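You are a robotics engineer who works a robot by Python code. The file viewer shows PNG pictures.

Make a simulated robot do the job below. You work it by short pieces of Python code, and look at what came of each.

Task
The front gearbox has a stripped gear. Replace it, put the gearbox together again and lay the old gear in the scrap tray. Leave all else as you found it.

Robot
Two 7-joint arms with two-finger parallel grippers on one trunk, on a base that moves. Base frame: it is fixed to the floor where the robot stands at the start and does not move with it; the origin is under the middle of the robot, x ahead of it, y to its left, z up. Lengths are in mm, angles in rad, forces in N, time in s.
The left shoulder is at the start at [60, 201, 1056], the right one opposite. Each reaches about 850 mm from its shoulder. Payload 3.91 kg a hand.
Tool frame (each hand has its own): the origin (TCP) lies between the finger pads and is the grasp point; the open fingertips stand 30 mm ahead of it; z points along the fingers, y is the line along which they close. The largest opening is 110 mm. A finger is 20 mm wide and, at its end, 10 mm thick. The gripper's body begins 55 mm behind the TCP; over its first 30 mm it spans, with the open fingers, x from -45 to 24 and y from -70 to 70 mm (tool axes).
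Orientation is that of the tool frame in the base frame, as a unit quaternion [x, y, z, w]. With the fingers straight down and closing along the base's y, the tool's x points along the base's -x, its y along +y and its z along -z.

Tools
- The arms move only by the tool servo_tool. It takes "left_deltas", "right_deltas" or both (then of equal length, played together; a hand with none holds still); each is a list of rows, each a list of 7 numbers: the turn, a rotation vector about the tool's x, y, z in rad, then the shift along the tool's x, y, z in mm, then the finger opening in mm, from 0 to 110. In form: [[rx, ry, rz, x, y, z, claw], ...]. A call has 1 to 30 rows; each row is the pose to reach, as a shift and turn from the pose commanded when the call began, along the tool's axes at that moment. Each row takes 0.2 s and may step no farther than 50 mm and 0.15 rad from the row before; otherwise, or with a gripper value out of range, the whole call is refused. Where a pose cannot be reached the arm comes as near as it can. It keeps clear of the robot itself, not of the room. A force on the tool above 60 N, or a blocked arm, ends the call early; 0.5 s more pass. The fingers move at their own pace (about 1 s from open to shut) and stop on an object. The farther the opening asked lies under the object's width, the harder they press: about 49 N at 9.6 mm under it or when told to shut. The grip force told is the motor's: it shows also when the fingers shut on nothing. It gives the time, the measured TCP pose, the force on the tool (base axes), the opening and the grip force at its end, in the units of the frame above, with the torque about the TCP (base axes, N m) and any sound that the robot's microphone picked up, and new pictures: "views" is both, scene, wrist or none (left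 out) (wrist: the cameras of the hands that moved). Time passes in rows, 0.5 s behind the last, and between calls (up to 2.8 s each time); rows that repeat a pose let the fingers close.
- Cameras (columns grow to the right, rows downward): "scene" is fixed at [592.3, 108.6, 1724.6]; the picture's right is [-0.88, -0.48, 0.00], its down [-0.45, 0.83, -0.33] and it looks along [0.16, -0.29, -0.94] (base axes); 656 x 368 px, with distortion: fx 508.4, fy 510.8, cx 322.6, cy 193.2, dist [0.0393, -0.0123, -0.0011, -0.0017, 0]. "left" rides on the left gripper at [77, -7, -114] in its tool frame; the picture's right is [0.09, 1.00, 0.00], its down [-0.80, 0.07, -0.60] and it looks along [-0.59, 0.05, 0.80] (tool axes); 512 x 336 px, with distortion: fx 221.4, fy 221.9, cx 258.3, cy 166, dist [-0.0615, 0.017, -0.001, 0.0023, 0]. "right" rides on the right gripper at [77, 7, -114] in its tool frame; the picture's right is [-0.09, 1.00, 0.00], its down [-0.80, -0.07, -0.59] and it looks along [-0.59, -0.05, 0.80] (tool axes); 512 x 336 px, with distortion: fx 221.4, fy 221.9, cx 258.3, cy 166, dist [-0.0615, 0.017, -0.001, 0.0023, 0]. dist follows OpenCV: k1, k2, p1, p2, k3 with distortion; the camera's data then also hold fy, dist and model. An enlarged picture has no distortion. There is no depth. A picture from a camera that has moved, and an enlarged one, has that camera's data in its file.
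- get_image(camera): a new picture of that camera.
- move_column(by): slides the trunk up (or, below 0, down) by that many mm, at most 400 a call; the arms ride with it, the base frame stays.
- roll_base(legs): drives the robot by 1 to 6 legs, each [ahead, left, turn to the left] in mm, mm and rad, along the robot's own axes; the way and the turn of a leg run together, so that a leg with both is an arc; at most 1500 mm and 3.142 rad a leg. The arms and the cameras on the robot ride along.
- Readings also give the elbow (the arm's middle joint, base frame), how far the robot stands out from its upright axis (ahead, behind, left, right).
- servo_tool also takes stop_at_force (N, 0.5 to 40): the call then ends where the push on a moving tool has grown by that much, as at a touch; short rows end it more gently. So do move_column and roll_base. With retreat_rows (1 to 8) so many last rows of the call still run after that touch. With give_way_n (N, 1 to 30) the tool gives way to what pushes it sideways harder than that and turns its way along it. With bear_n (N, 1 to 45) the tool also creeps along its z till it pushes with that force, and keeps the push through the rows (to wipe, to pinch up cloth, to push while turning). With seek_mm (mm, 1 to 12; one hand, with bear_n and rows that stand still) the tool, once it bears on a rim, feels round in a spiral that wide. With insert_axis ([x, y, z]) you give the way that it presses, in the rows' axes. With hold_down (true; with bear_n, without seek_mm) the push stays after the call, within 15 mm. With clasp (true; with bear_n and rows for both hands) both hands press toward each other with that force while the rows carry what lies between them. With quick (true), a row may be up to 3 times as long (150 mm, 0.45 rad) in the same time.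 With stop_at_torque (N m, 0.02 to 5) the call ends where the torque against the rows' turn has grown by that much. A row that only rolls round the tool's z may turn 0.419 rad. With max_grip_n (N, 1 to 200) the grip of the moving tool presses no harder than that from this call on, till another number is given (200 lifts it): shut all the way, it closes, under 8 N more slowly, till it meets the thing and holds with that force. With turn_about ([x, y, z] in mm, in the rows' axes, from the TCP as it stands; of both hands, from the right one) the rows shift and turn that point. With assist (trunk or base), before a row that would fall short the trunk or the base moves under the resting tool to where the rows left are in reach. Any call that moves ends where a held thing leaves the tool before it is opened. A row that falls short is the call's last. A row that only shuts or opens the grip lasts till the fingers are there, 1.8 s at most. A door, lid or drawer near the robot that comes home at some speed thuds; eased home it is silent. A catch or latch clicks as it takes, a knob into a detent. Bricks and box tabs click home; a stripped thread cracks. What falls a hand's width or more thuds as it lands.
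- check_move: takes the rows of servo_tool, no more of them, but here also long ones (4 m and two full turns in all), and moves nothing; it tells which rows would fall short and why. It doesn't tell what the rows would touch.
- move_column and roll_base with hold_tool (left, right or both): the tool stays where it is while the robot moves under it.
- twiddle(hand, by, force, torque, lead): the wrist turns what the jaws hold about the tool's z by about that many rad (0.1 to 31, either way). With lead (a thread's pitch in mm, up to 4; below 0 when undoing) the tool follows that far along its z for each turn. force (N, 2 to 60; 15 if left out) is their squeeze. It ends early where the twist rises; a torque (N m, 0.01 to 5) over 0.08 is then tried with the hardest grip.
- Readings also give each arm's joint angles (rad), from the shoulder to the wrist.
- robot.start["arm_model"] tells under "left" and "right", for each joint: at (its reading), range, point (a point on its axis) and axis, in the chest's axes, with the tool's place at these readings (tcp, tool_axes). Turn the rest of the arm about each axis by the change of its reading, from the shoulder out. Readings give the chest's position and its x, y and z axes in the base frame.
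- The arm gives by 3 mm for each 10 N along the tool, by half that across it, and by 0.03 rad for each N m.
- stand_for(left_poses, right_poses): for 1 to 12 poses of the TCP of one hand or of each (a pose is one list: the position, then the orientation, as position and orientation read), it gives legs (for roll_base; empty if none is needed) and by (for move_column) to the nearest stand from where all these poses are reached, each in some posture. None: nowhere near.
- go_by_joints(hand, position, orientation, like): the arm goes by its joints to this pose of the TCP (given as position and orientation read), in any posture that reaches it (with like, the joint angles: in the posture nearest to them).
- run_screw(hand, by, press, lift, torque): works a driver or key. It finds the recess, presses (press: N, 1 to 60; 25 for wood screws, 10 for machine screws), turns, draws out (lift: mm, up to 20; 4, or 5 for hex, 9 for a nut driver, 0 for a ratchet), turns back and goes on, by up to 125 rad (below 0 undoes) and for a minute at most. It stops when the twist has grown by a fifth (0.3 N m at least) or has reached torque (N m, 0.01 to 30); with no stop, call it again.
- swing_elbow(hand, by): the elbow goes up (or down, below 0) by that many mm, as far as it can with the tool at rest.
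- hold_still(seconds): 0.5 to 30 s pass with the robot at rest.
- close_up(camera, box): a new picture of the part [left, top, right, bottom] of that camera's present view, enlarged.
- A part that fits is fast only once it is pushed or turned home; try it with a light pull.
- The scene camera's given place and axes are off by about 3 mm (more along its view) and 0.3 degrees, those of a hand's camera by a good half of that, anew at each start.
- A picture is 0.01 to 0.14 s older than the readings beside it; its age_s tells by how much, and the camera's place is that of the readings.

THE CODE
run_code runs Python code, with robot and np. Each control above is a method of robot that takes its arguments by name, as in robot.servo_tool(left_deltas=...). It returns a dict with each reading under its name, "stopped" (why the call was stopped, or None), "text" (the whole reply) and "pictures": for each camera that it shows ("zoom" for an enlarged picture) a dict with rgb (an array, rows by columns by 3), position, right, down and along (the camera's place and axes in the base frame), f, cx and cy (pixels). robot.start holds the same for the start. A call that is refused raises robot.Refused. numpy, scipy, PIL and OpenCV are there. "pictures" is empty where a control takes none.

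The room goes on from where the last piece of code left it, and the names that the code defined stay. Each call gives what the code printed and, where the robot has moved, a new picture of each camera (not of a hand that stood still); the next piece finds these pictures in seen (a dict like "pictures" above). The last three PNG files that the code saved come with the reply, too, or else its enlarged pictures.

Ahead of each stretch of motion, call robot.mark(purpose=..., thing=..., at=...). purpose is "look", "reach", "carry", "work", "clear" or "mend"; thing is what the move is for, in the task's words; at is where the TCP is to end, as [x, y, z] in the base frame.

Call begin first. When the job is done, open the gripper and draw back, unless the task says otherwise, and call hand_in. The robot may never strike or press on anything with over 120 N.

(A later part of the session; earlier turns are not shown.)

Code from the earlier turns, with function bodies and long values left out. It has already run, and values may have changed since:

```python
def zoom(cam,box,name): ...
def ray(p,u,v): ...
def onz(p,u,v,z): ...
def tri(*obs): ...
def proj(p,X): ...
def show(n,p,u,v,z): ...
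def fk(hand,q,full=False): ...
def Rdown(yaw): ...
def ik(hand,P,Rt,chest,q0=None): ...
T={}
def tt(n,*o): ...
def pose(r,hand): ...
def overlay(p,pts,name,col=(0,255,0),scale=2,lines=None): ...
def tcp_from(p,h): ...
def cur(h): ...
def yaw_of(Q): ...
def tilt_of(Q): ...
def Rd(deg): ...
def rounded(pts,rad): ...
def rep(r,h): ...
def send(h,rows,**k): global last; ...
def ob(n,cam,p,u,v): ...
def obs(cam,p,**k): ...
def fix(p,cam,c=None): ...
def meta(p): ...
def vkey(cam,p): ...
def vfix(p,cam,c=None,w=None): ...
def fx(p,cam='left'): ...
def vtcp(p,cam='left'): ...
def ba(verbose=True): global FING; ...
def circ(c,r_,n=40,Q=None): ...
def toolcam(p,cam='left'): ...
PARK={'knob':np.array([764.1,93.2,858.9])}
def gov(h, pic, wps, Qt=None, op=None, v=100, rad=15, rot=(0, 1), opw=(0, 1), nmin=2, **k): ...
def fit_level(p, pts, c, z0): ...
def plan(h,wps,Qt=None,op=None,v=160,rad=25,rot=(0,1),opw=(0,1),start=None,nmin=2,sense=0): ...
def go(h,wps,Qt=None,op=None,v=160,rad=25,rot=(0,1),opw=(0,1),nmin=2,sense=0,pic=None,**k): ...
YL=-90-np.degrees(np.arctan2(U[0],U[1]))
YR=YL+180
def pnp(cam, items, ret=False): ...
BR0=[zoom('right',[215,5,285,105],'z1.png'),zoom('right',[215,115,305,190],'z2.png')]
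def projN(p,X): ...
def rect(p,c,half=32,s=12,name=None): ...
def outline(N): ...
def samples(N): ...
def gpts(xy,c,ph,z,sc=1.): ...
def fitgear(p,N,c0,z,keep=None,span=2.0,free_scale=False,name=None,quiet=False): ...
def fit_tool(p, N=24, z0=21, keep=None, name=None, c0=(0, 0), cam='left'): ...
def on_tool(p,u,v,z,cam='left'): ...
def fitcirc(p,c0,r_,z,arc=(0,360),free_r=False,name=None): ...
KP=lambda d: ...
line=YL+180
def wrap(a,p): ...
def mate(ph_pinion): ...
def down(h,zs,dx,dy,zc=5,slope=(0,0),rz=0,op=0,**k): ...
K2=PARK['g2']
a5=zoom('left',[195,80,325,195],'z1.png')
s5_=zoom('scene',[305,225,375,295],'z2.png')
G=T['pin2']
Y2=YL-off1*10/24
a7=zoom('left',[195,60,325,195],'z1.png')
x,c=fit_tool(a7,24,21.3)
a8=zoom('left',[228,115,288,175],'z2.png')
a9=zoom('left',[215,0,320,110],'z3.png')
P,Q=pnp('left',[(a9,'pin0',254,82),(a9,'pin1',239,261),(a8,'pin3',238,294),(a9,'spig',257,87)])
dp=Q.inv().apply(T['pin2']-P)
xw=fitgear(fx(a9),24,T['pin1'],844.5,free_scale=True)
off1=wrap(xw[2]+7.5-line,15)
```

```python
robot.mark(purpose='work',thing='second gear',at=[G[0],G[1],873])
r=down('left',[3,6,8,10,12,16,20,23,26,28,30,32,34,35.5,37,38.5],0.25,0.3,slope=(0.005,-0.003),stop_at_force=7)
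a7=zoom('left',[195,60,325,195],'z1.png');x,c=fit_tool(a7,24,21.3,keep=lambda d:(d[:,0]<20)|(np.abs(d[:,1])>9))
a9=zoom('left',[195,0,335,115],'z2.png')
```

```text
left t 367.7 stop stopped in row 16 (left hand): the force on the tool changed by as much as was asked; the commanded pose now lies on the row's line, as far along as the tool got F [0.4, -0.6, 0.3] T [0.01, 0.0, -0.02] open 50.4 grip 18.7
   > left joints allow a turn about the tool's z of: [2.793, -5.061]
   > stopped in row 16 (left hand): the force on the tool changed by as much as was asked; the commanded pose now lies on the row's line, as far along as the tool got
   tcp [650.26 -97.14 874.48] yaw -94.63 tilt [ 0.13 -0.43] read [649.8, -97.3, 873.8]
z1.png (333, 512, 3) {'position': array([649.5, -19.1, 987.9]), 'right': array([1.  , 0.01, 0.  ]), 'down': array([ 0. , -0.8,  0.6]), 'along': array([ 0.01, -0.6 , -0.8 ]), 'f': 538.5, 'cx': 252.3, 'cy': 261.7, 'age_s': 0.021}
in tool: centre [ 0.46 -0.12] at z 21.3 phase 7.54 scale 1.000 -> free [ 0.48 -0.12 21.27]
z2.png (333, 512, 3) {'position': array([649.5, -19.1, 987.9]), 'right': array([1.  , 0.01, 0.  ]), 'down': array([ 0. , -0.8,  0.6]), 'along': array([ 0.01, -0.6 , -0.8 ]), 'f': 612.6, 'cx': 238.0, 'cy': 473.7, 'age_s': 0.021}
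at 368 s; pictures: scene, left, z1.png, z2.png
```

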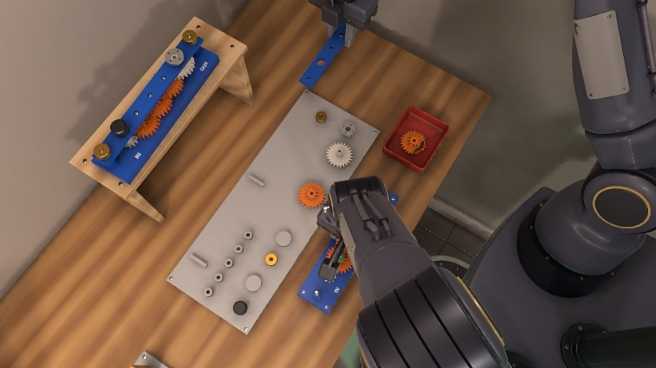

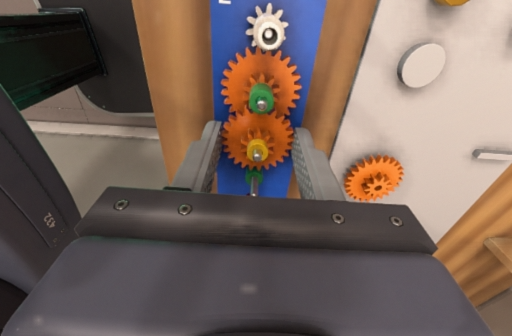

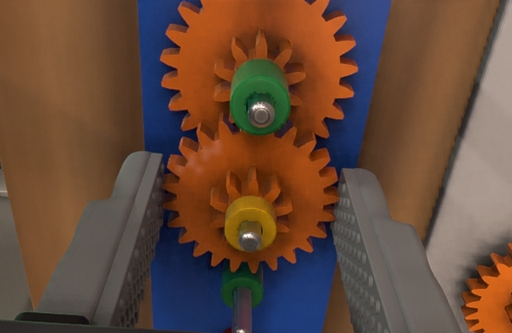

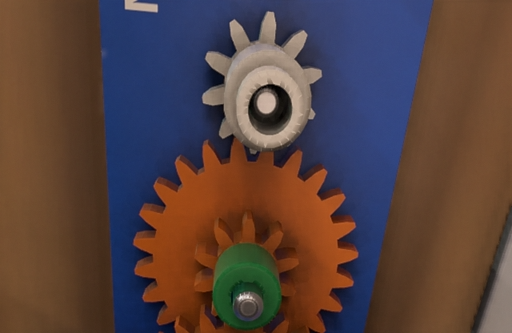

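```python
robot.mark(purpose='clear',thing='second gear',at=[G[0],G[1],915])
r=send('left',[[0,0,0,0,0,0,62]])
robot.mark(purpose='reach',thing='third gear',at=[754.2,-144.4,862])
P,Q=cur('left')
r=go('left',[[P[0],P[1],925],[754.2,-144.4,922],[754.2,-144.4,862.5]],YL,62,rad=20,rot=(0.2,0.8))
a5=zoom('left',[195,80,325,195],'z1.png');x,c=fit_tool(a5,24,22,name='z1.png')
assert abs(c[0])<5 and abs(c[1])<4 and abs(c[2]-21.5)<4
r=send('left',[[0,0,np.radians(x[2]-7.5),c[0],c[1],c[2]-21.3,o] for o in (58,53,0)],max_grip_n=20)
G=T['pin3']
robot.mark(purpose='carry',thing='third gear',at=[G[0],G[1],881])
P,Q=cur('left')
r=go('left',[[P[0],P[1],925],[G[0],G[1],925],[G[0],G[1],907]],YL+0.25,rad=[25,12],v=140)
a7=zoom('left',[195,60,325,195],'z2.png');x,c=fit_tool(a7,24,21.3)
a9=zoom('left',[215,0,320,110],'z3.png')
```

```text
left t 368.2 stop None F [-0.7, 0.5, 0.7] T [0.04, -0.03, 0.01] open 62.6 grip 0.0
   > left joints allow a turn about the tool's z of: [2.793, -5.061]
   tcp [649.57 -97.62 872.3 ] yaw -94.55 tilt [ 0.13 -0.37] read [647.6, -98.1, 873.3]
left t 370.5 stop None F [0.4, 0.3, -0.3] T [-0.01, 0.04, -0.03] open 62.6 grip 0.0
   > left joints allow a turn about the tool's z of: [2.443, -4.712]
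   tcp [ 755.19 -142.75  863.28] yaw -94.11 tilt [0.15 0.02] read [754.0, -144.4, 863.1]
z1.png (333, 512, 3) {'position': array([753.7, -65.6, 977.3]), 'right': array([1.  , 0.02, 0.  ]), 'down': array([ 0.01, -0.8 ,  0.59]), 'along': array([ 0.01, -0.59, -0.8 ]), 'f': 634.3, 'cx': 251.5, 'cy': 249.1, 'age_s': 0.05}
in tool: centre [-0.04 -0.48] at z 22 phase 6.92 scale 0.990 -> free [-0.81 -0.42 23.33]
left t 371.5 stop None F [0.5, 0.1, -0.3] T [0.02, 0.01, -0.02] open 50.2 grip 17.2
   > left joints allow a turn about the tool's z of: [2.443, -4.712]
   tcp [ 753.43 -143.67  862.09] yaw -93.66 tilt [0.01 0.3 ] read [753.4, -145.6, 861.6]
left t 373.8 stop None F [0.2, -0.1, -0.3] T [-0.01, 0.05, 0.0] open 50.3 grip 16.6
   > left joints allow a turn about the tool's z of: [2.793, -4.887]
   tcp [ 645.41 -132.71  906.27] yaw -93.57 tilt [ 0.14 -0.12] read [645.2, -132.0, 907.2]
z2.png (333, 512, 3) {'position': array([ 643.2,  -55.3, 1020.1]), 'right': array([1.  , 0.02, 0.  ]), 'down': array([ 0.02, -0.8 ,  0.6 ]), 'along': array([ 0.02, -0.6 , -0.8 ]), 'f': 538.5, 'cx': 252.3, 'cy': 261.7, 'age_s': 0.023}
in tool: centre [-0.46 -0.08] at z 21.3 phase 7.40 scale 1.004 -> free [-0.14 -0.1  20.75]
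z3.png (333, 512, 3) {'position': array([ 643.2,  -55.3, 1020.1]), 'right': array([1.  , 0.02, 0.  ]), 'down': array([ 0.02, -0.8 ,  0.6 ]), 'along': array([ 0.02, -0.6 , -0.8 ]), 'f': 641.6, 'cx': 229.3, 'cy': 495.2, 'age_s': 0.023}
at 374 s; pictures: scene, left, z1.png, z2.png, z3.png
```

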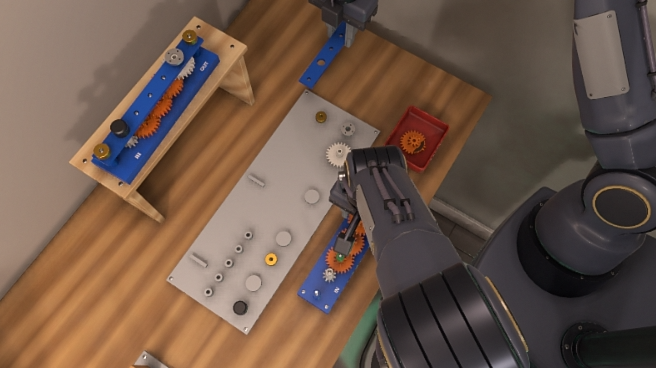

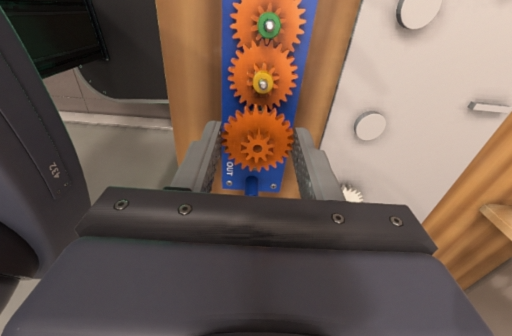

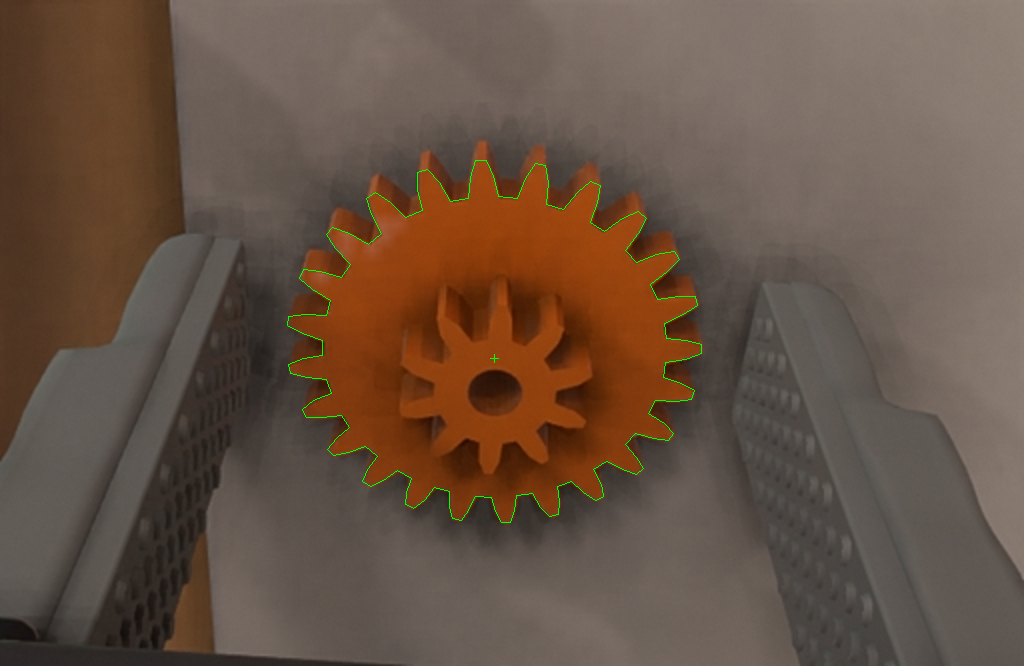

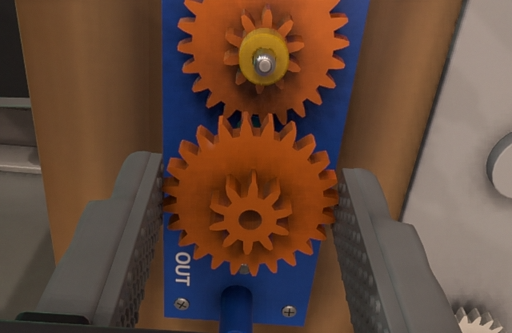

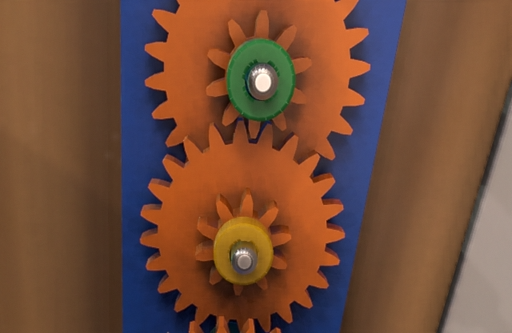

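```python
P,Q=pnp('left',[(a9,'pin1',263,81),(a9,'pin2',244,262),(a7,'scrOUTn',181,304),(a7,'scrOUTf',289,312)])
dp=Q.inv().apply(T['pin3']-P);print('pin3 in tool',dp,'foot',Q.inv().apply(T['pin3']-[0,0,20]-P))
xw=fitgear(fx(a9),24,T['pin2'],851.8,free_scale=True);off2=wrap(xw[2]+7.5-line,15)
print('gear2 offset',off2,'wanted',-off2*10/24,'held',wrap(yaw_of(Q)-(x[2]-7.5)-YL,15))
```

```text
pnp [ 0.86  0.37 -0.33 -0.95  0.25 -0.01] res [-0.21  0.41  0.44 -0.82  0.28  0.58 -0.45 -0.07] 
  tcp [ 646.27 -132.34  905.94] yaw -93.57 [ 0.13 -0.17]
pin3 in tool [ 0.98  0.77 34.15] foot [ 1.04  0.72 54.15]
gear 24 centre [649.31 -97.47] phase 2.91 scale [1.] score 8.46
gear2 offset -0.5951927899679674 wanted 0.24799699581998644 held 0.5201876832990564
at 374 s; pictures: none, as the robot has not moved
```

```python
robot.mark(purpose='work',thing='third gear',at=[G[0],G[1],880])
r=down('left',[2,4.5,7,9,11,14,17,19.5,21.5,23.5,25.5,27,28.5,30],1.3,0.85,zc=4,rz=0.004,stop_at_force=7)
a7=zoom('left',[195,60,325,195],'z1.png');x,c=fit_tool(a7,24,21.3,keep=lambda d:(d[:,0]<20)|(np.abs(d[:,1])>9))
```

```text
left t 375.5 stop stopped in row 6 (left hand): the force on the tool changed by as much as was asked; the commanded pose now lies on the row's line, as far along as the tool got F [-0.8, 0.9, -0.1] T [-0.01, 0.01, 0.0] open 50.3 grip 16.9
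   > left joints allow a turn about the tool's z of: [2.793, -4.887]
   > stopped in row 6 (left hand): the force on the tool changed by as much as was asked; the commanded pose now lies on the row's line, as far along as the tool got
   tcp [ 647.21 -132.09  900.73] yaw -93.53 tilt [ 0.22 -0.16] read [645.7, -131.3, 900.7]
z1.png (333, 512, 3) {'position': array([ 644.8,  -54.6, 1014.5]), 'right': array([1.  , 0.03, 0.  ]), 'down': array([ 0.02, -0.8 ,  0.6 ]), 'along': array([ 0.02, -0.6 , -0.8 ]), 'f': 538.5, 'cx': 252.3, 'cy': 261.7, 'age_s': 0.043}
in tool: centre [-0.46 -0.09] at z 21.3 phase 7.38 scale 1.004 -> free [-0.11 -0.12 20.7 ]
at 376 s; pictures: scene, left, z1.png
```

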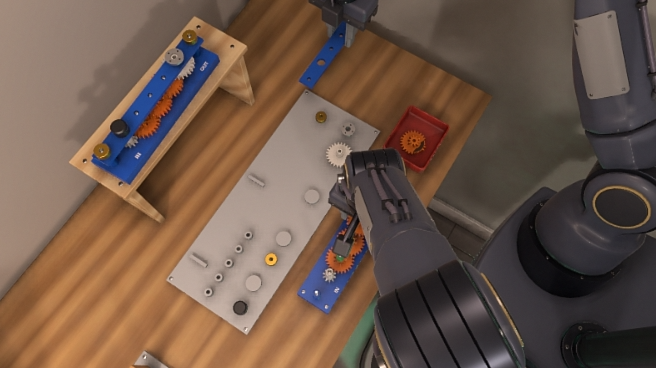

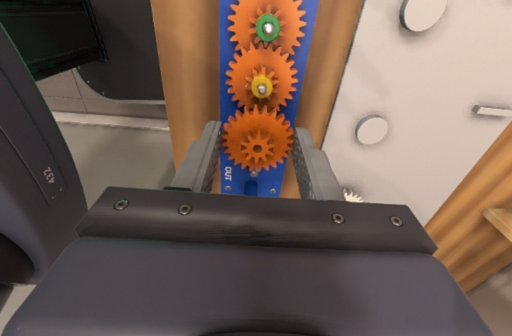

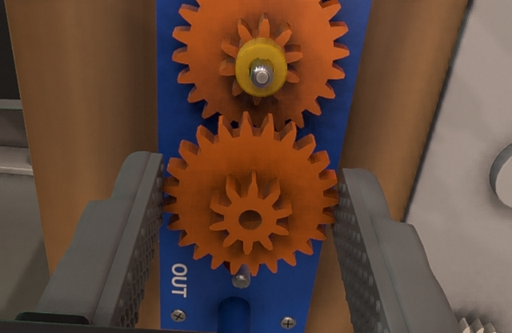

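```python
a9=zoom('left',[215,0,320,110],'z1.png');a10=zoom('left',[215,150,295,200],'z2.png')
```

```text
z1.png (333, 512, 3) {'position': array([ 644.8,  -54.6, 1014.5]), 'right': array([1.  , 0.03, 0.  ]), 'down': array([ 0.02, -0.8 ,  0.6 ]), 'along': array([ 0.02, -0.6 , -0.8 ]), 'f': 641.6, 'cx': 229.3, 'cy': 495.2, 'age_s': 0.043}
z2.png (333, 512, 3) {'position': array([ 644.8,  -54.6, 1014.5]), 'right': array([1.  , 0.03, 0.  ]), 'down': array([ 0.02, -0.8 ,  0.6 ]), 'along': array([ 0.02, -0.6 , -0.8 ]), 'f': 1411.1, 'cx': 277.4, 'cy': 108.8, 'age_s': 0.043}
at 376 s; pictures: z1.png, z2.png
```

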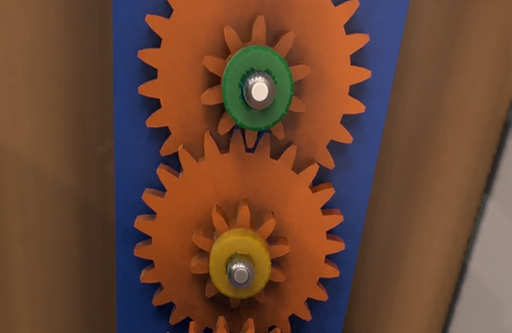

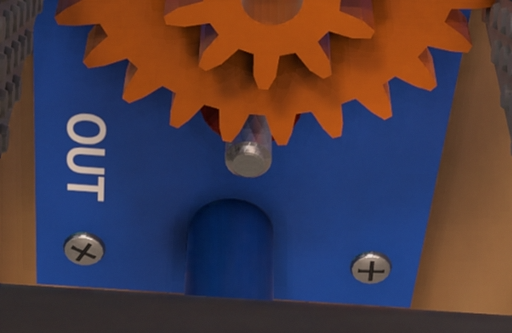

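```python
P,Q=pnp('left',[(a9,'pin1',260,92),(a9,'pin2',241,276),(a10,'scrOUTn',83,251),(a10,'scrOUTf',371,270),(a10,'pin4',248,166)])
dp=Q.inv().apply(T['pin3']-P);print('pin3 in tool',dp)
xw=fitgear(fx(a9),24,T['pin2'],851.8,free_scale=True);off2=wrap(xw[2]+7.5-line,15)
print('gear2 offset',off2,'wanted',-off2*10/24,'held',wrap(yaw_of(Q)-(x[2]-7.5)-YL,15))
```

```text
pnp [-0.21  1.06 -1.26 -2.28  0.63 -1.42] res [-0.27 -0.09  0.3   0.24  0.13  0.3  -0.83  0.9   0.61 -1.38] 
  tcp [ 647.   -131.03  899.46] yaw -93.61 [ 0.18 -0.29]
pin3 in tool [-0.33  0.11 27.67]
gear 24 centre [649.25 -97.24] phase 2.87 scale [1.] score 8.23
gear2 offset -0.6351045755551468 wanted 0.26462690648131115 held 0.5109748717734419
at 376 s; pictures: none, as the robot has not moved
```

```python
r=down('left',[1.5,3,4.5,6.5,9,11.5,13.5,15.5,17.5,19.5,21,22.5,24],0,0.2,zc=2,rz=0.004,stop_at_force=10)
a7=zoom('left',[195,60,325,195],'z1.png');x,c=fit_tool(a7,24,21.3,keep=lambda d:(d[:,0]<20)|(np.abs(d[:,1])>9))
```

```text
left t 378.6 stop stopped in row 13 (left hand): the force on the tool changed by as much as was asked; the commanded pose now lies on the row's line, as far along as the tool got F [-1.6, 1.7, 0.1] T [0.0, 0.06, 0.0] open 50.3 grip 16.8
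   > left joints allow a turn about the tool's z of: [2.793, -4.887]
   > stopped in row 13 (left hand): the force on the tool changed by as much as was asked; the commanded pose now lies on the row's line, as far along as the tool got
   tcp [ 648.26 -130.27  881.62] yaw -94.15 tilt [ 0.11 -0.09] read [646.4, -130.8, 880.1]
z1.png (333, 512, 3) {'position': array([646.9, -52.9, 995.5]), 'right': array([1.  , 0.01, 0.  ]), 'down': array([ 0.01, -0.8 ,  0.6 ]), 'along': array([ 0.01, -0.6 , -0.8 ]), 'f': 538.5, 'cx': 252.3, 'cy': 261.7, 'age_s': 0.026}
in tool: centre [-0.48 -0.11] at z 21.3 phase 7.37 scale 1.004 -> free [-0.13 -0.14 20.71]
at 379 s; pictures: scene, left, z1.png
```

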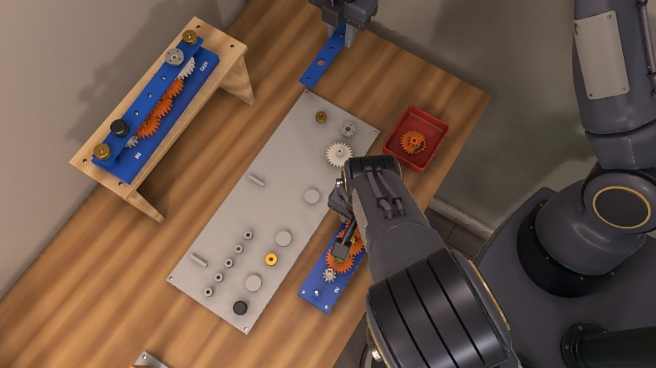

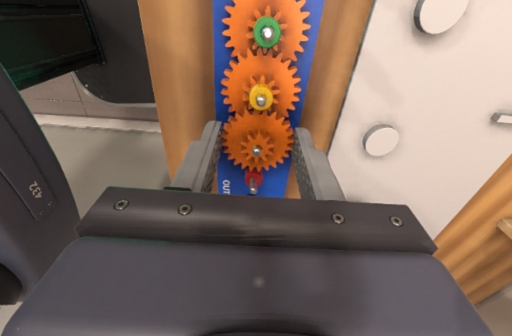

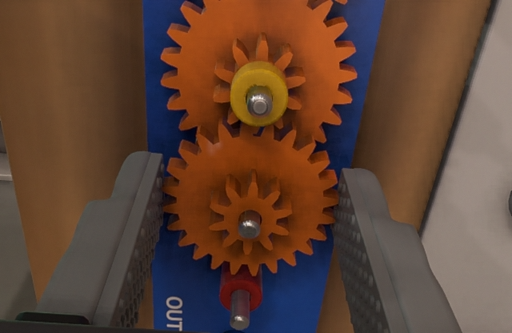

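```python
robot.mark(purpose='clear',thing='third gear',at=[G[0],G[1],920])
r=send('left',[[0,0,0,0,0,0,62]])
robot.mark(purpose='reach',thing='output gear',at=[747.2,-240,861])
P,Q=cur('left')
r=go('left',[[P[0],P[1],930],[747.2,-240,927],[747.2,-240,861.5]],YL,62,rad=20,rot=(0.2,0.8))
a5=zoom('left',[195,80,325,195],'z1.png');x,c=fit_tool(a5,24,22,name='z1.png')
assert abs(c[0])<5 and abs(c[1])<4 and abs(c[2]-21.5)<4
r=send('left',[[0,0,np.radians(x[2]-7.5),c[0],c[1],c[2]-21.3,o] for o in (58,53,0)],max_grip_n=20)
G=T['pin4'];print(G)
robot.mark(purpose='carry',thing='output gear',at=[G[0],G[1],887])
P,Q=cur('left')
r=go('left',[[P[0],P[1],930],[G[0],G[1],930],[G[0],G[1],907]],YL,rad=[25,12],v=140)
a7=zoom('left',[195,60,325,195],'z2.png');x,c=fit_tool(a7,24,21.3)
a9=zoom('left',[215,0,320,110],'z3.png')
```

```text
left t 379.4 stop None F [-0.5, 0.7, -0.2] T [0.0, 0.0, 0.01] open 62.4 grip 0.2
   > left joints allow a turn about the tool's z of: [2.793, -4.887]
   tcp [ 647.61 -131.14  879.67] yaw -94.19 tilt [0.01 0.02] read [646.6, -132.2, 879.1]
left t 382.1 stop None F [-0.2, 0.3, 0.3] T [-0.03, 0.01, 0.0] open 62.4 grip 0.0
   > left joints allow a turn about the tool's z of: [2.618, -4.363]
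   tcp [ 748.87 -240.37  862.21] yaw -93.70 tilt [-0.04 -0.3 ] read [748.2, -241.1, 862.3]
z1.png (333, 512, 3) {'position': array([ 747.2, -162.6,  975.8]), 'right': array([ 1.  ,  0.02, -0.  ]), 'down': array([ 0.02, -0.8 ,  0.6 ]), 'along': array([ 0.01, -0.6 , -0.8 ]), 'f': 634.3, 'cx': 251.5, 'cy': 249.1, 'age_s': 0.039}
in tool: centre [ 0.45 -2.47] at z 22 phase 8.10 scale 1.000 -> free [ 0.43 -2.47 22.03]
left t 383.5 stop None F [-0.6, 0.2, 0.4] T [0.01, -0.01, -0.01] open 50.1 grip 18.0
   > left joints allow a turn about the tool's z of: [2.618, -4.538]
   tcp [ 745.67 -240.31  863.49] yaw -94.09 tilt [ 0.27 -0.06] read [745.3, -240.5, 863.5]
[ 644.82 -165.6   871.8 ]
left t 385.9 stop None F [0.7, -0.2, 0.0] T [0.02, 0.0, 0.01] open 50.1 grip 18.1
   > left joints allow a turn about the tool's z of: [2.793, -4.712]
   tcp [ 646.12 -164.79  906.64] yaw -94.19 tilt [-0.19 -0.25] read [645.2, -166.0, 906.5]
z2.png (333, 512, 3) {'position': array([ 645.4,  -87.1, 1020.3]), 'right': array([ 1.  ,  0.01, -0.  ]), 'down': array([ 0.01, -0.8 ,  0.6 ]), 'along': array([ 0.01, -0.6 , -0.8 ]), 'f': 538.5, 'cx': 252.3, 'cy': 261.7, 'age_s': 0.03}
in tool: centre [ 0.29 -0.16] at z 21.3 phase 7.70 scale 0.997 -> free [ 0.05 -0.14 21.73]
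z3.png (333, 512, 3) {'position': array([ 645.4,  -87.1, 1020.3]), 'right': array([ 1.  ,  0.01, -0.  ]), 'down': array([ 0.01, -0.8 ,  0.6 ]), 'along': array([ 0.01, -0.6 , -0.8 ]), 'f': 641.6, 'cx': 229.3, 'cy': 495.2, 'age_s': 0.03}
at 386 s; pictures: scene, left, z1.png, z2.png, z3.png
```

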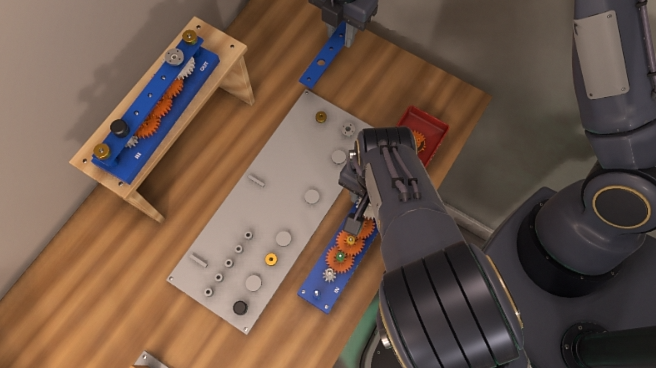

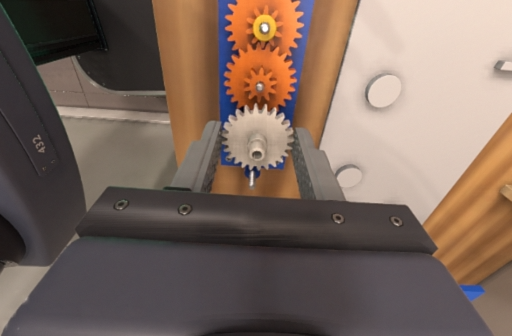

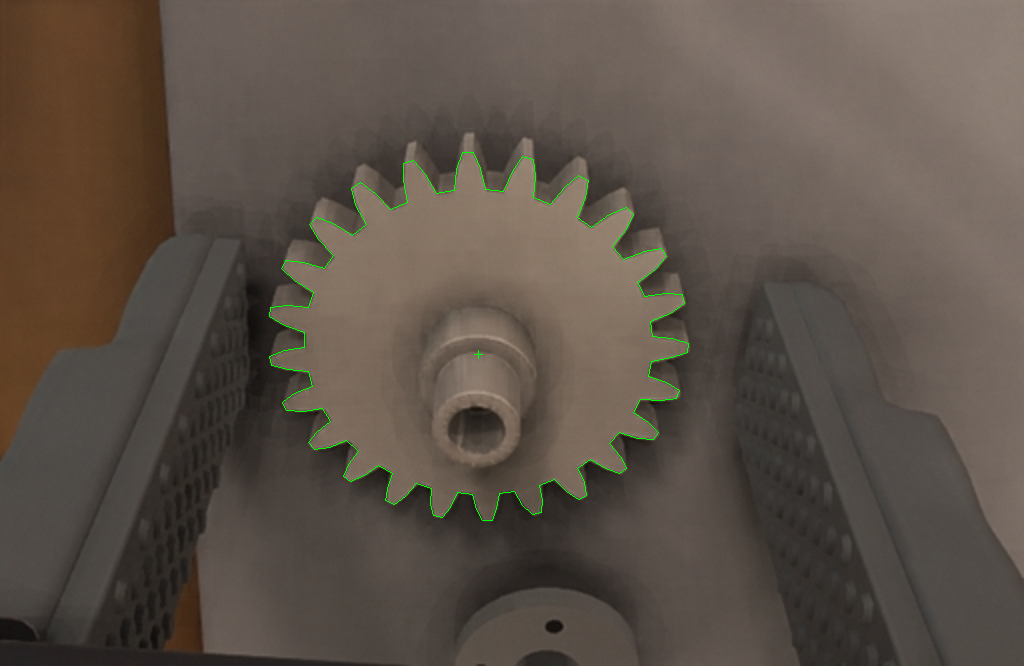

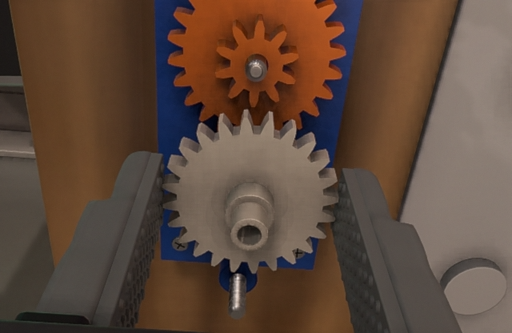

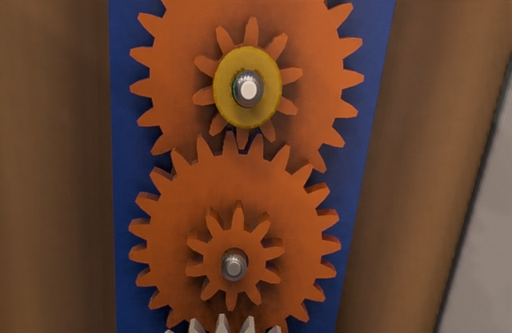

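```python
a10=zoom('left',[215,145,295,197],'z1.png')
P,Q=pnp('left',[(a9,'pin2',249,90),(a9,'pin3',233.5,268),(a7,'scrOUTn',179,243),(a7,'studOUT',237,312)])
print(T['pin4'],T['pin3']+(T['pin3']-T['pin1'])/2,T['spigO'])
dp=Q.inv().apply(T['pin4']-P);print('pin4 in tool',dp)
xw=fitgear(fx(a9),24,T['pin3'],858.8,free_scale=True);off3=wrap(xw[2]+7.5-line,15)
xw=fitgear(fx(a9),10,T['pin3'],866.5,free_scale=True);print(mate(xw[2]))
print('gear3 offset',off3,'wanted',-off3*10/24,'held',wrap(yaw_of(Q)-(x[2]-7.5)-YL,15))
```

```text
z1.png (333, 512, 3) {'position': array([ 645.4,  -87.1, 1020.3]), 'right': array([ 1.  ,  0.01, -0.  ]), 'down': array([ 0.01, -0.8 ,  0.6 ]), 'along': array([ 0.01, -0.6 , -0.8 ]), 'f': 1411.1, 'cx': 277.4, 'cy': 134.2, 'age_s': 0.03}
pnp [-0.08 -0.03 -0.04 -0.28 -1.01 -0.05] res [-0.16 -0.05  0.37 -0.07  0.89  0.22 -1.03 -0.03] 
  tcp [ 646.04 -164.82  906.6 ] yaw -94.19 [-0.13 -0.27]
[ 644.82 -165.6   871.8 ] [ 644.86 -165.68  871.7 ] [ 645.   -165.89  881.85]
pin4 in tool [-0.7  -1.09 34.8 ]
gear 24 centre [ 647.25 -131.57] phase 3.40 scale [1.01] score 8.10
gear 10 centre [ 647.25 -131.61] phase 13.87 scale [1.] score 7.13
0.05252373223074258
gear3 offset -0.10301446377235379 wanted 0.04292269323848075 held -0.387861013339986
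at 386 s; pictures: z1.png
```

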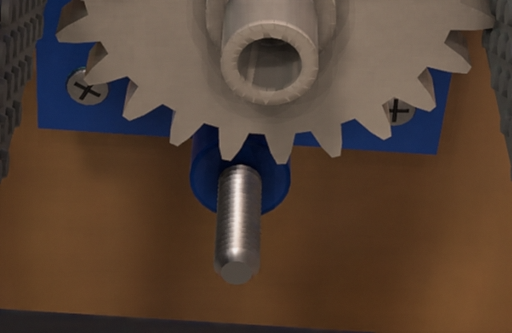

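```python
robot.mark(purpose='work',thing='output gear',at=[G[0],G[1],887])
r=down('left',[2,4,5.5,7,8.5,10,12,14,16,18,19.5,21,22.5,24],-0.9,-0.9,zc=2,rz=-0.007,stop_at_force=10)
a7=zoom('left',[195,60,325,195],'z1.png');x,c=fit_tool(a7,24,21.3)
```

```text
left t 389.1 stop stopped in row 13 (left hand): the force on the tool changed by as much as was asked; the commanded pose now lies on the row's line, as far along as the tool got F [-0.1, 0.8, -0.1] T [0.0, -0.03, 0.02] open 50.1 grip 17.6
   > left joints allow a turn about the tool's z of: [2.793, -4.712]
   > stopped in row 13 (left hand): the force on the tool changed by as much as was asked; the commanded pose now lies on the row's line, as far along as the tool got
   tcp [ 644.97 -164.66  887.65] yaw -93.85 tilt [-0.29 -0.19] read [644.4, -165.8, 888.8]
z1.png (333, 512, 3) {'position': array([ 644. ,  -87.1, 1001.4]), 'right': array([ 1.  ,  0.02, -0.01]), 'down': array([ 0.02, -0.8 ,  0.6 ]), 'along': array([ 0.01, -0.6 , -0.8 ]), 'f': 538.5, 'cx': 252.3, 'cy': 261.7, 'age_s': 0.029}
in tool: centre [ 0.28 -0.16] at z 21.3 phase 7.71 scale 0.997 -> free [ 0.03 -0.14 21.73]
at 389 s; pictures: scene, left, z1.png
```

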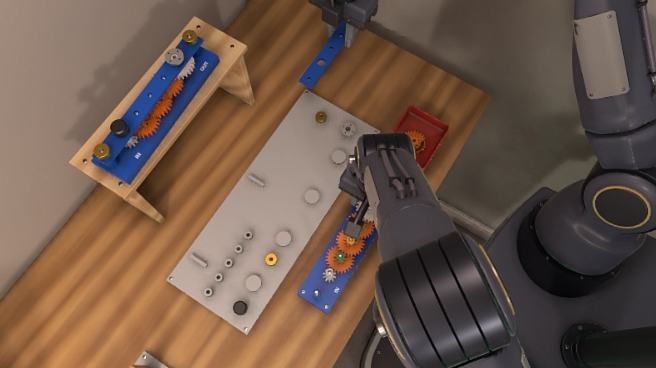

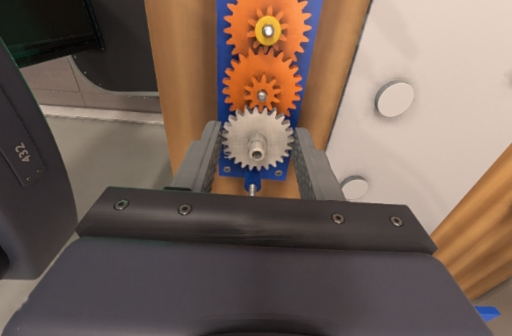

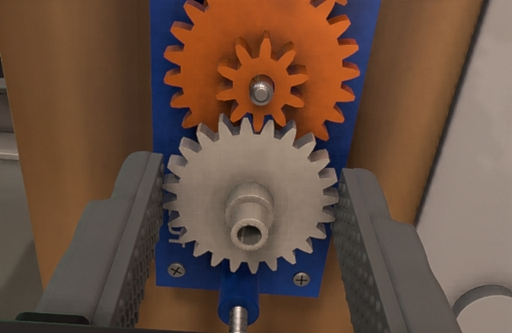

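```python
robot.mark(purpose='clear',thing='output gear',at=[G[0],G[1],925])
r=send('left',[[0,0,0,0,0,0,62]])
robot.mark(purpose='reach',thing='IN nut',at=[760,-5.5,859])
P,Q=cur('left')
r=go('left',[[P[0],P[1],938],[760,-5.5,925],[760,-5.5,861]],YL,33,rad=20,opw=(0.25,0.7))
n1=zoom('left',[215,95,305,175],'z1.png')
s6=zoom('scene',[305,225,375,295],'z2.png');s7=zoom('scene',[330,180,400,255],'z3.png')
```

```text
left t 389.8 stop None F [-0.3, -0.2, 0.3] T [-0.02, 0.0, -0.01] open 62.2 grip 0.1
   > left joints allow a turn about the tool's z of: [2.793, -4.712]
   tcp [ 646.34 -165.01  887.58] yaw -93.81 tilt [-0.33 -0.07] read [644.9, -166.1, 887.4]
left t 393.4 stop None F [0.1, 0.4, 0.9] T [0.02, 0.0, -0.01] open 33.2 grip 0.0
   > left joints allow a turn about the tool's z of: [2.269, -5.236]
   tcp [758.28  -4.18 862.73] yaw -94.08 tilt [-0.03 -0.1 ] read [756.6, -4.6, 861.6]
z1.png (333, 512, 3) {'position': array([757.1,  73.2, 976.6]), 'right': array([ 1.  ,  0.02, -0.  ]), 'down': array([ 0.01, -0.8 ,  0.6 ]), 'along': array([ 0.01, -0.6 , -0.8 ]), 'f': 916.2, 'cx': 249.2, 'cy': 295.3, 'age_s': 0.027}
z2.png (373, 656, 3) {'position': array([ 592.3,  108.6, 1724.6]), 'right': array([-0.88, -0.48,  0.  ]), 'down': array([-0.45,  0.83, -0.33]), 'along': array([ 0.16, -0.29, -0.94]), 'f': 2728.2, 'cx': 234.4, 'cy': -170.1, 'age_s': 0.043}
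z3.png (373, 656, 3) {'position': array([ 592.3,  108.6, 1724.6]), 'right': array([-0.88, -0.48,  0.  ]), 'down': array([-0.45,  0.83, -0.33]), 'along': array([ 0.16, -0.29, -0.94]), 'f': 2543.0, 'cx': 115.9, 'cy': 65.4, 'age_s': 0.043}
at 393 s; pictures: scene, left, z1.png, z2.png, z3.png
```

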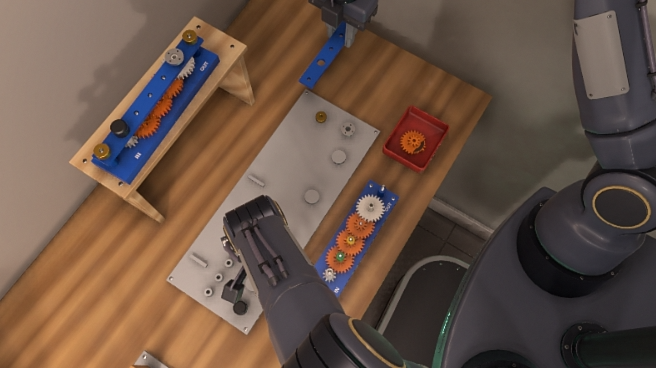

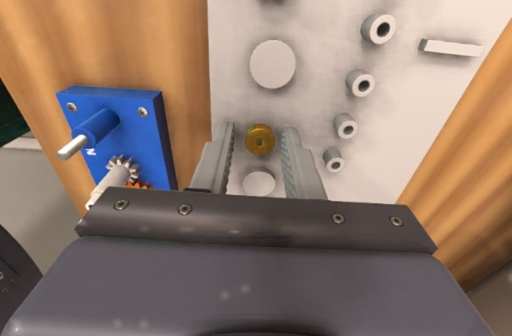

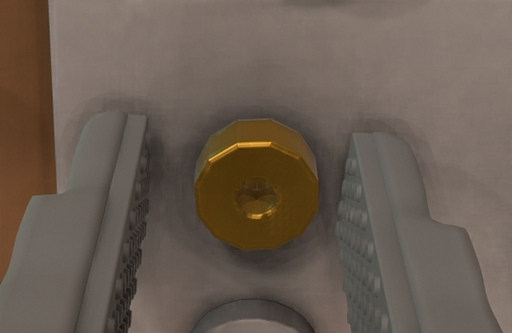

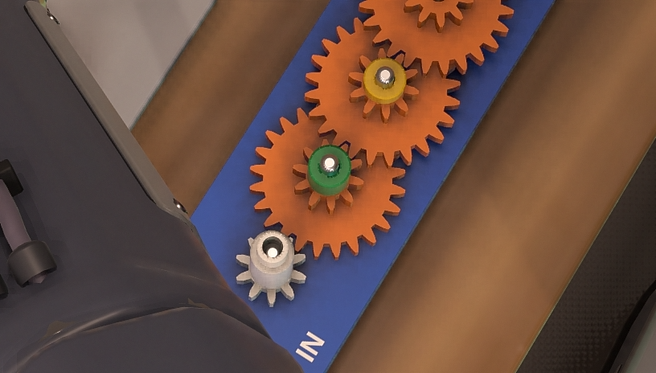

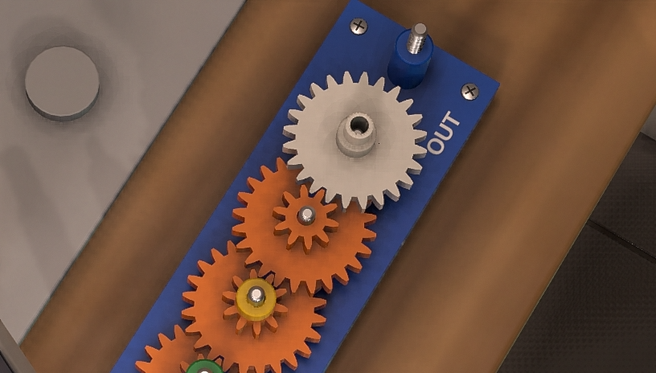

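```python
LV=seen['left']
P,Q=pnp('left',[(LV,'scrINn',71.5,107),(LV,'scrINf',142.5,112),(LV,'disc0',272.5,65),(LV,'sock3',381,32),(LV,'sock2',364,85),(LV,'sock1',348,130.5)])
zt=P[2]-837.8;cn=on_tool(n1,257,199,zt);print(cn)
pts=[(240,147),(272,146),(302,160),(319,186),(317,215),(299,238),(271,250),(238,249),(209,234),(195,206),(197,177),(214,157)]
W=np.array([on_tool(n1,u,v,zt) for u,v in pts]);c=W.mean(0);print(c,np.linalg.norm(W-c,axis=1),np.degrees(np.arctan2(*(W-c)[:,[1,0]].T))%30)
r=send('left',[[0,0,0,c[0],c[1],zt-21,o] for o in (29,24,0)],max_grip_n=20)
n2=zoom('left',[215,95,305,175],'z1.png')
robot.mark(purpose='carry',thing='IN nut',at=[745,95,925])
P,Q=cur('left')
r=go('left',[[P[0],P[1],905],[745,95,925]],YL,rad=30)
s6=zoom('scene',[295,255,355,315],'z2.png')
```

```text
pnp [ 0.07  0.64  0.22  0.64 -0.52  2.16] res [ 0.51  0.55  0.22  0.07 -0.35  0.41  1.8  -2.27 -1.73  2.06 -0.57 -0.72] 
  tcp [758.36  -3.54 862.95] yaw -93.96 [ 0.   -0.06]
[-2.57  2.2  25.15]
[-2.41  2.03 25.15] [10.25 10.39 10.71 11.08 11.26 11.27 11.14 11.06 11.16 10.79 10.96 10.72] [ 9.54  9.62 11.16 12.5  12.74 11.91 10.87 12.06 13.77 16.71 17.48 13.34]
left t 394.4 stop None F [-0.7, -0.3, -0.5] T [0.0, -0.02, -0.02] open 19.7 grip 13.2
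   > left joints allow a turn about the tool's z of: [2.269, -5.236]
   tcp [759.12  -6.21 858.35] yaw -93.97 tilt [-0.09  0.04] read [758.2, -6.4, 857.6]
z1.png (333, 512, 3) {'position': array([757.9,  70.9, 972.4]), 'right': array([ 1.  ,  0.02, -0.  ]), 'down': array([ 0.02, -0.8 ,  0.59]), 'along': array([ 0.01, -0.59, -0.8 ]), 'f': 916.2, 'cx': 249.2, 'cy': 295.3, 'age_s': 0.046}
left t 396.7 stop None F [-0.1, -0.7, -0.6] T [0.0, -0.01, 0.0] open 19.6 grip 19.2
   > left joints allow a turn about the tool's z of: [1.92, -5.411]
   tcp [746.47  92.68 926.47] yaw -93.82 tilt [ 0.19 -0.12] read [745.6, 92.8, 925.6]
z2.png (373, 656, 3) {'position': array([ 592.3,  108.6, 1724.6]), 'right': array([-0.88, -0.48,  0.  ]), 'down': array([-0.45,  0.83, -0.33]), 'along': array([ 0.16, -0.29, -0.94]), 'f': 3179.8, 'cx': 312.6, 'cy': -384.5, 'age_s': 0.032}
at 397 s; pictures: scene, left, z1.png, z2.png
```

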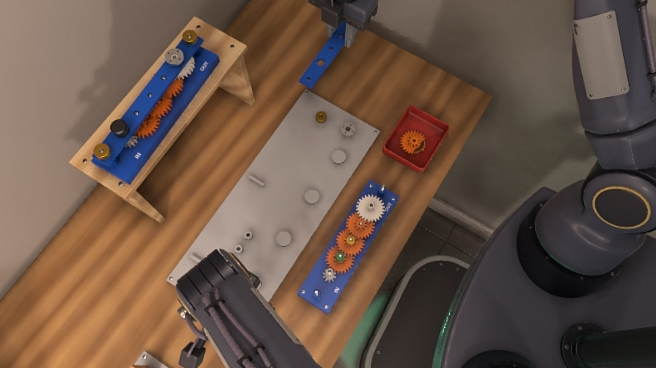

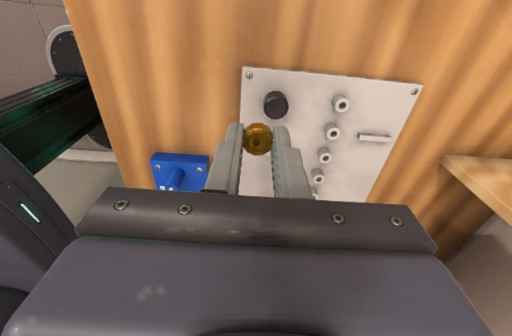

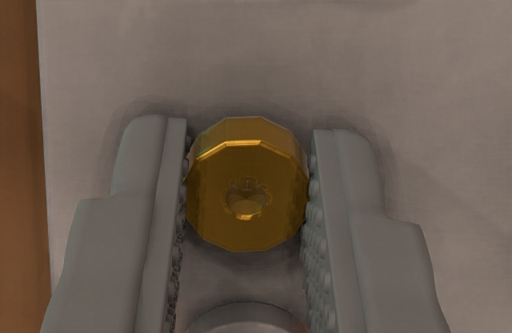

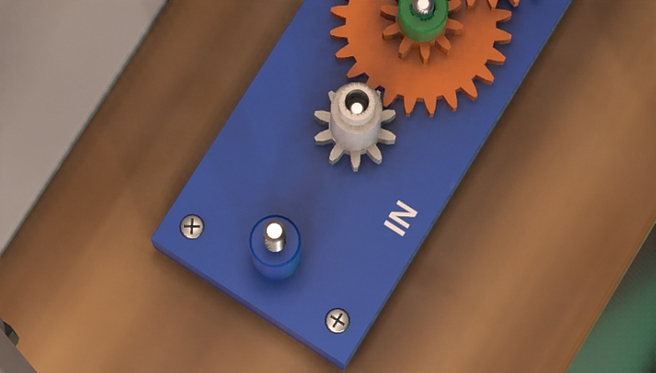

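```python
S_IN=s6
B=T['pin2']
robot.mark(purpose='carry',thing='bridge',at=[B[0],B[1],892])
r=go('right',[[B[0]+5,B[1]-8,950],[B[0],B[1]-0.5,917]],YR+0.2,rad=25,v=170)
q1=zoom('right',[215,5,285,105],'z1.png');q2=zoom('right',[215,115,305,190],'z2.png')
s7=zoom('scene',[295,255,355,315],'z3.png')
```

```text
right t 400.7 stop None F [0.2, 0.2, -1.0] T [0.01, -0.01, 0.04] open 27.3 grip 32.7
   > right joints allow a turn about the tool's z of: [4.712, -2.967]
   tcp [651.87 -97.49 917.27] yaw 85.86 tilt [0.05 0.05] read [650.7, -98.6, 915.0]
z1.png (333, 512, 3) {'position': array([ 639.5, -173.8, 1031.2]), 'right': array([-0.99,  0.16, -0.  ]), 'down': array([0.13, 0.79, 0.6 ]), 'along': array([ 0.1 ,  0.59, -0.8 ]), 'f': 705.6, 'cx': 284.2, 'cy': 527.3, 'age_s': 0.036}
z2.png (333, 512, 3) {'position': array([ 639.5, -173.8, 1031.2]), 'right': array([-0.99,  0.16, -0.  ]), 'down': array([0.13, 0.79, 0.6 ]), 'along': array([ 0.1 ,  0.59, -0.8 ]), 'f': 979.1, 'cx': 248.7, 'cy': 226.1, 'age_s': 0.036}
z3.png (373, 656, 3) {'position': array([ 592.3,  108.6, 1724.6]), 'right': array([-0.88, -0.48,  0.  ]), 'down': array([-0.45,  0.83, -0.33]), 'along': array([ 0.16, -0.29, -0.94]), 'f': 3179.8, 'cx': 312.6, 'cy': -384.5, 'age_s': 0.04}
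at 401 s; pictures: scene, right, z1.png, z2.png, z3.png
```

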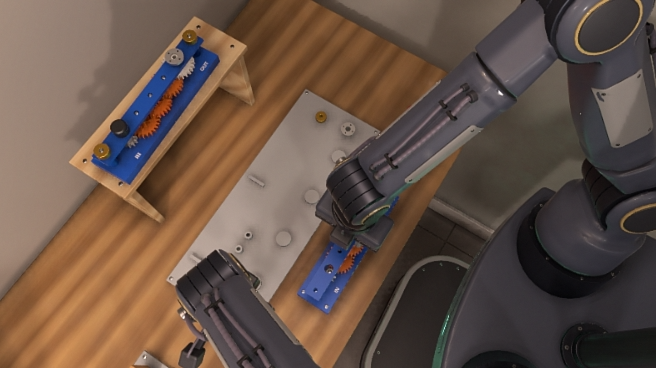

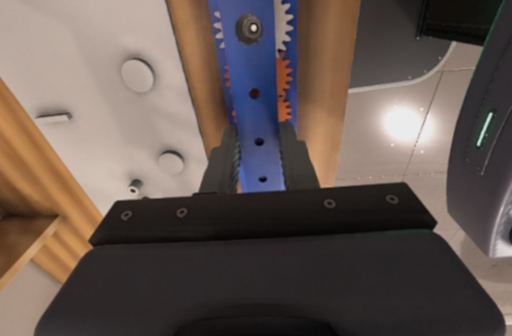

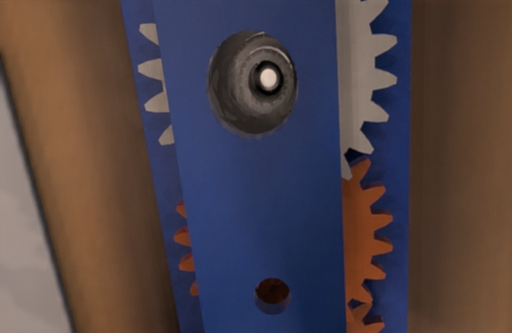

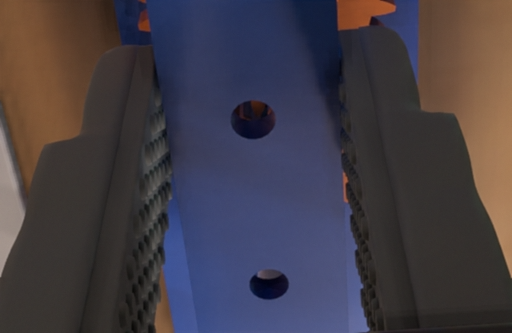

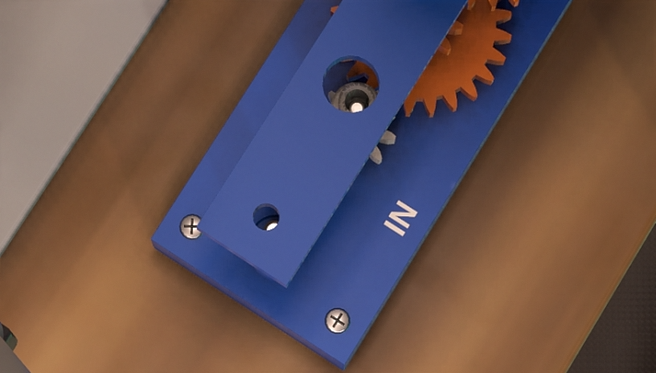

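```python
q3=zoom('right',[110,45,200,200],'z1.png')
q4=zoom('right',[228,5,272,52],'z2.png')
s8=zoom('scene',[305,278,330,303],'z3.png')
print([proj(fx(q3,'right'),T[n]) for n in('disc2','sock0')])
# bridge holes in the right tool frame, from the seated grip
P0,Q0=pnp('right',[(BR0[0],'pin3',273,294),(BR0[1],'pin2',253,118),(BR0[1],'pin1',269,282),(BR0[0],'pin4',255,87),(BR0[0],'spigO',251,92)])
HB={n:Q0.inv().apply(np.r_[T[n][:2],873]-P0) for n in('studIN','pin0','pin1','pin2','pin3','pin4','studOUT')};print(HB)
zt=HB['pin2'][2]
print([on_tool(p,u,v,zt,'right') for p,u,v in[(q2,269,284),(q2,253,119),(q1,272,296),(q1,253,85)]])
```

```text
z1.png (333, 512, 3) {'position': array([ 639.5, -173.8, 1031.2]), 'right': array([-0.99,  0.16, -0.  ]), 'down': array([0.13, 0.79, 0.6 ]), 'along': array([ 0.1 ,  0.59, -0.8 ]), 'f': 458.4, 'cx': 477.3, 'cy': 260.0, 'age_s': 0.036}
z2.png (333, 512, 3) {'position': array([ 639.5, -173.8, 1031.2]), 'right': array([-0.99,  0.16, -0.  ]), 'down': array([0.13, 0.79, 0.6 ]), 'along': array([ 0.1 ,  0.59, -0.8 ]), 'f': 1473.0, 'cx': 315.0, 'cy': 1099.7, 'age_s': 0.036}
z3.png (373, 656, 3) {'position': array([ 592.3,  108.6, 1724.6]), 'right': array([-0.88, -0.48,  0.  ]), 'down': array([-0.45,  0.83, -0.33]), 'along': array([ 0.16, -0.29, -0.94]), 'f': 7646.3, 'cx': 404.0, 'cy': -1268.8, 'age_s': 0.04}
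[array([217.75,  66.17]), array([211.35, 310.67])]
pnp [0.6  1.14 1.08 0.03 0.07 1.93] res [ 0.53  1.02  0.49 -0.49 -0.06  0.1  -0.64  0.1  -0.33 -0.46] 
  tcp [649.58 -97.6  892.87] yaw 86.40 [-0.06  0.23]
{'studIN': array([-110.15,   -0.65,   20.31]), 'pin0': array([-68.68,  -0.34,  20.15]), 'pin1': array([-34.43,  -0.1 ,  20.01]), 'pin2': array([-0.25,  0.04, 19.88]), 'pin3': array([34.07,  0.24, 19.74]), 'pin4': array([68.25,  0.45, 19.6 ]), 'studOUT': array([109.66,   0.88,  19.44])}
[array([-33.9 ,  -0.07,  19.88]), array([ 0.21, -0.  , 19.88]), array([34.24, -0.01, 19.88]), array([68.63,  0.3 , 19.88])]
at 401 s; pictures: z1.png, z2.png, z3.png
```

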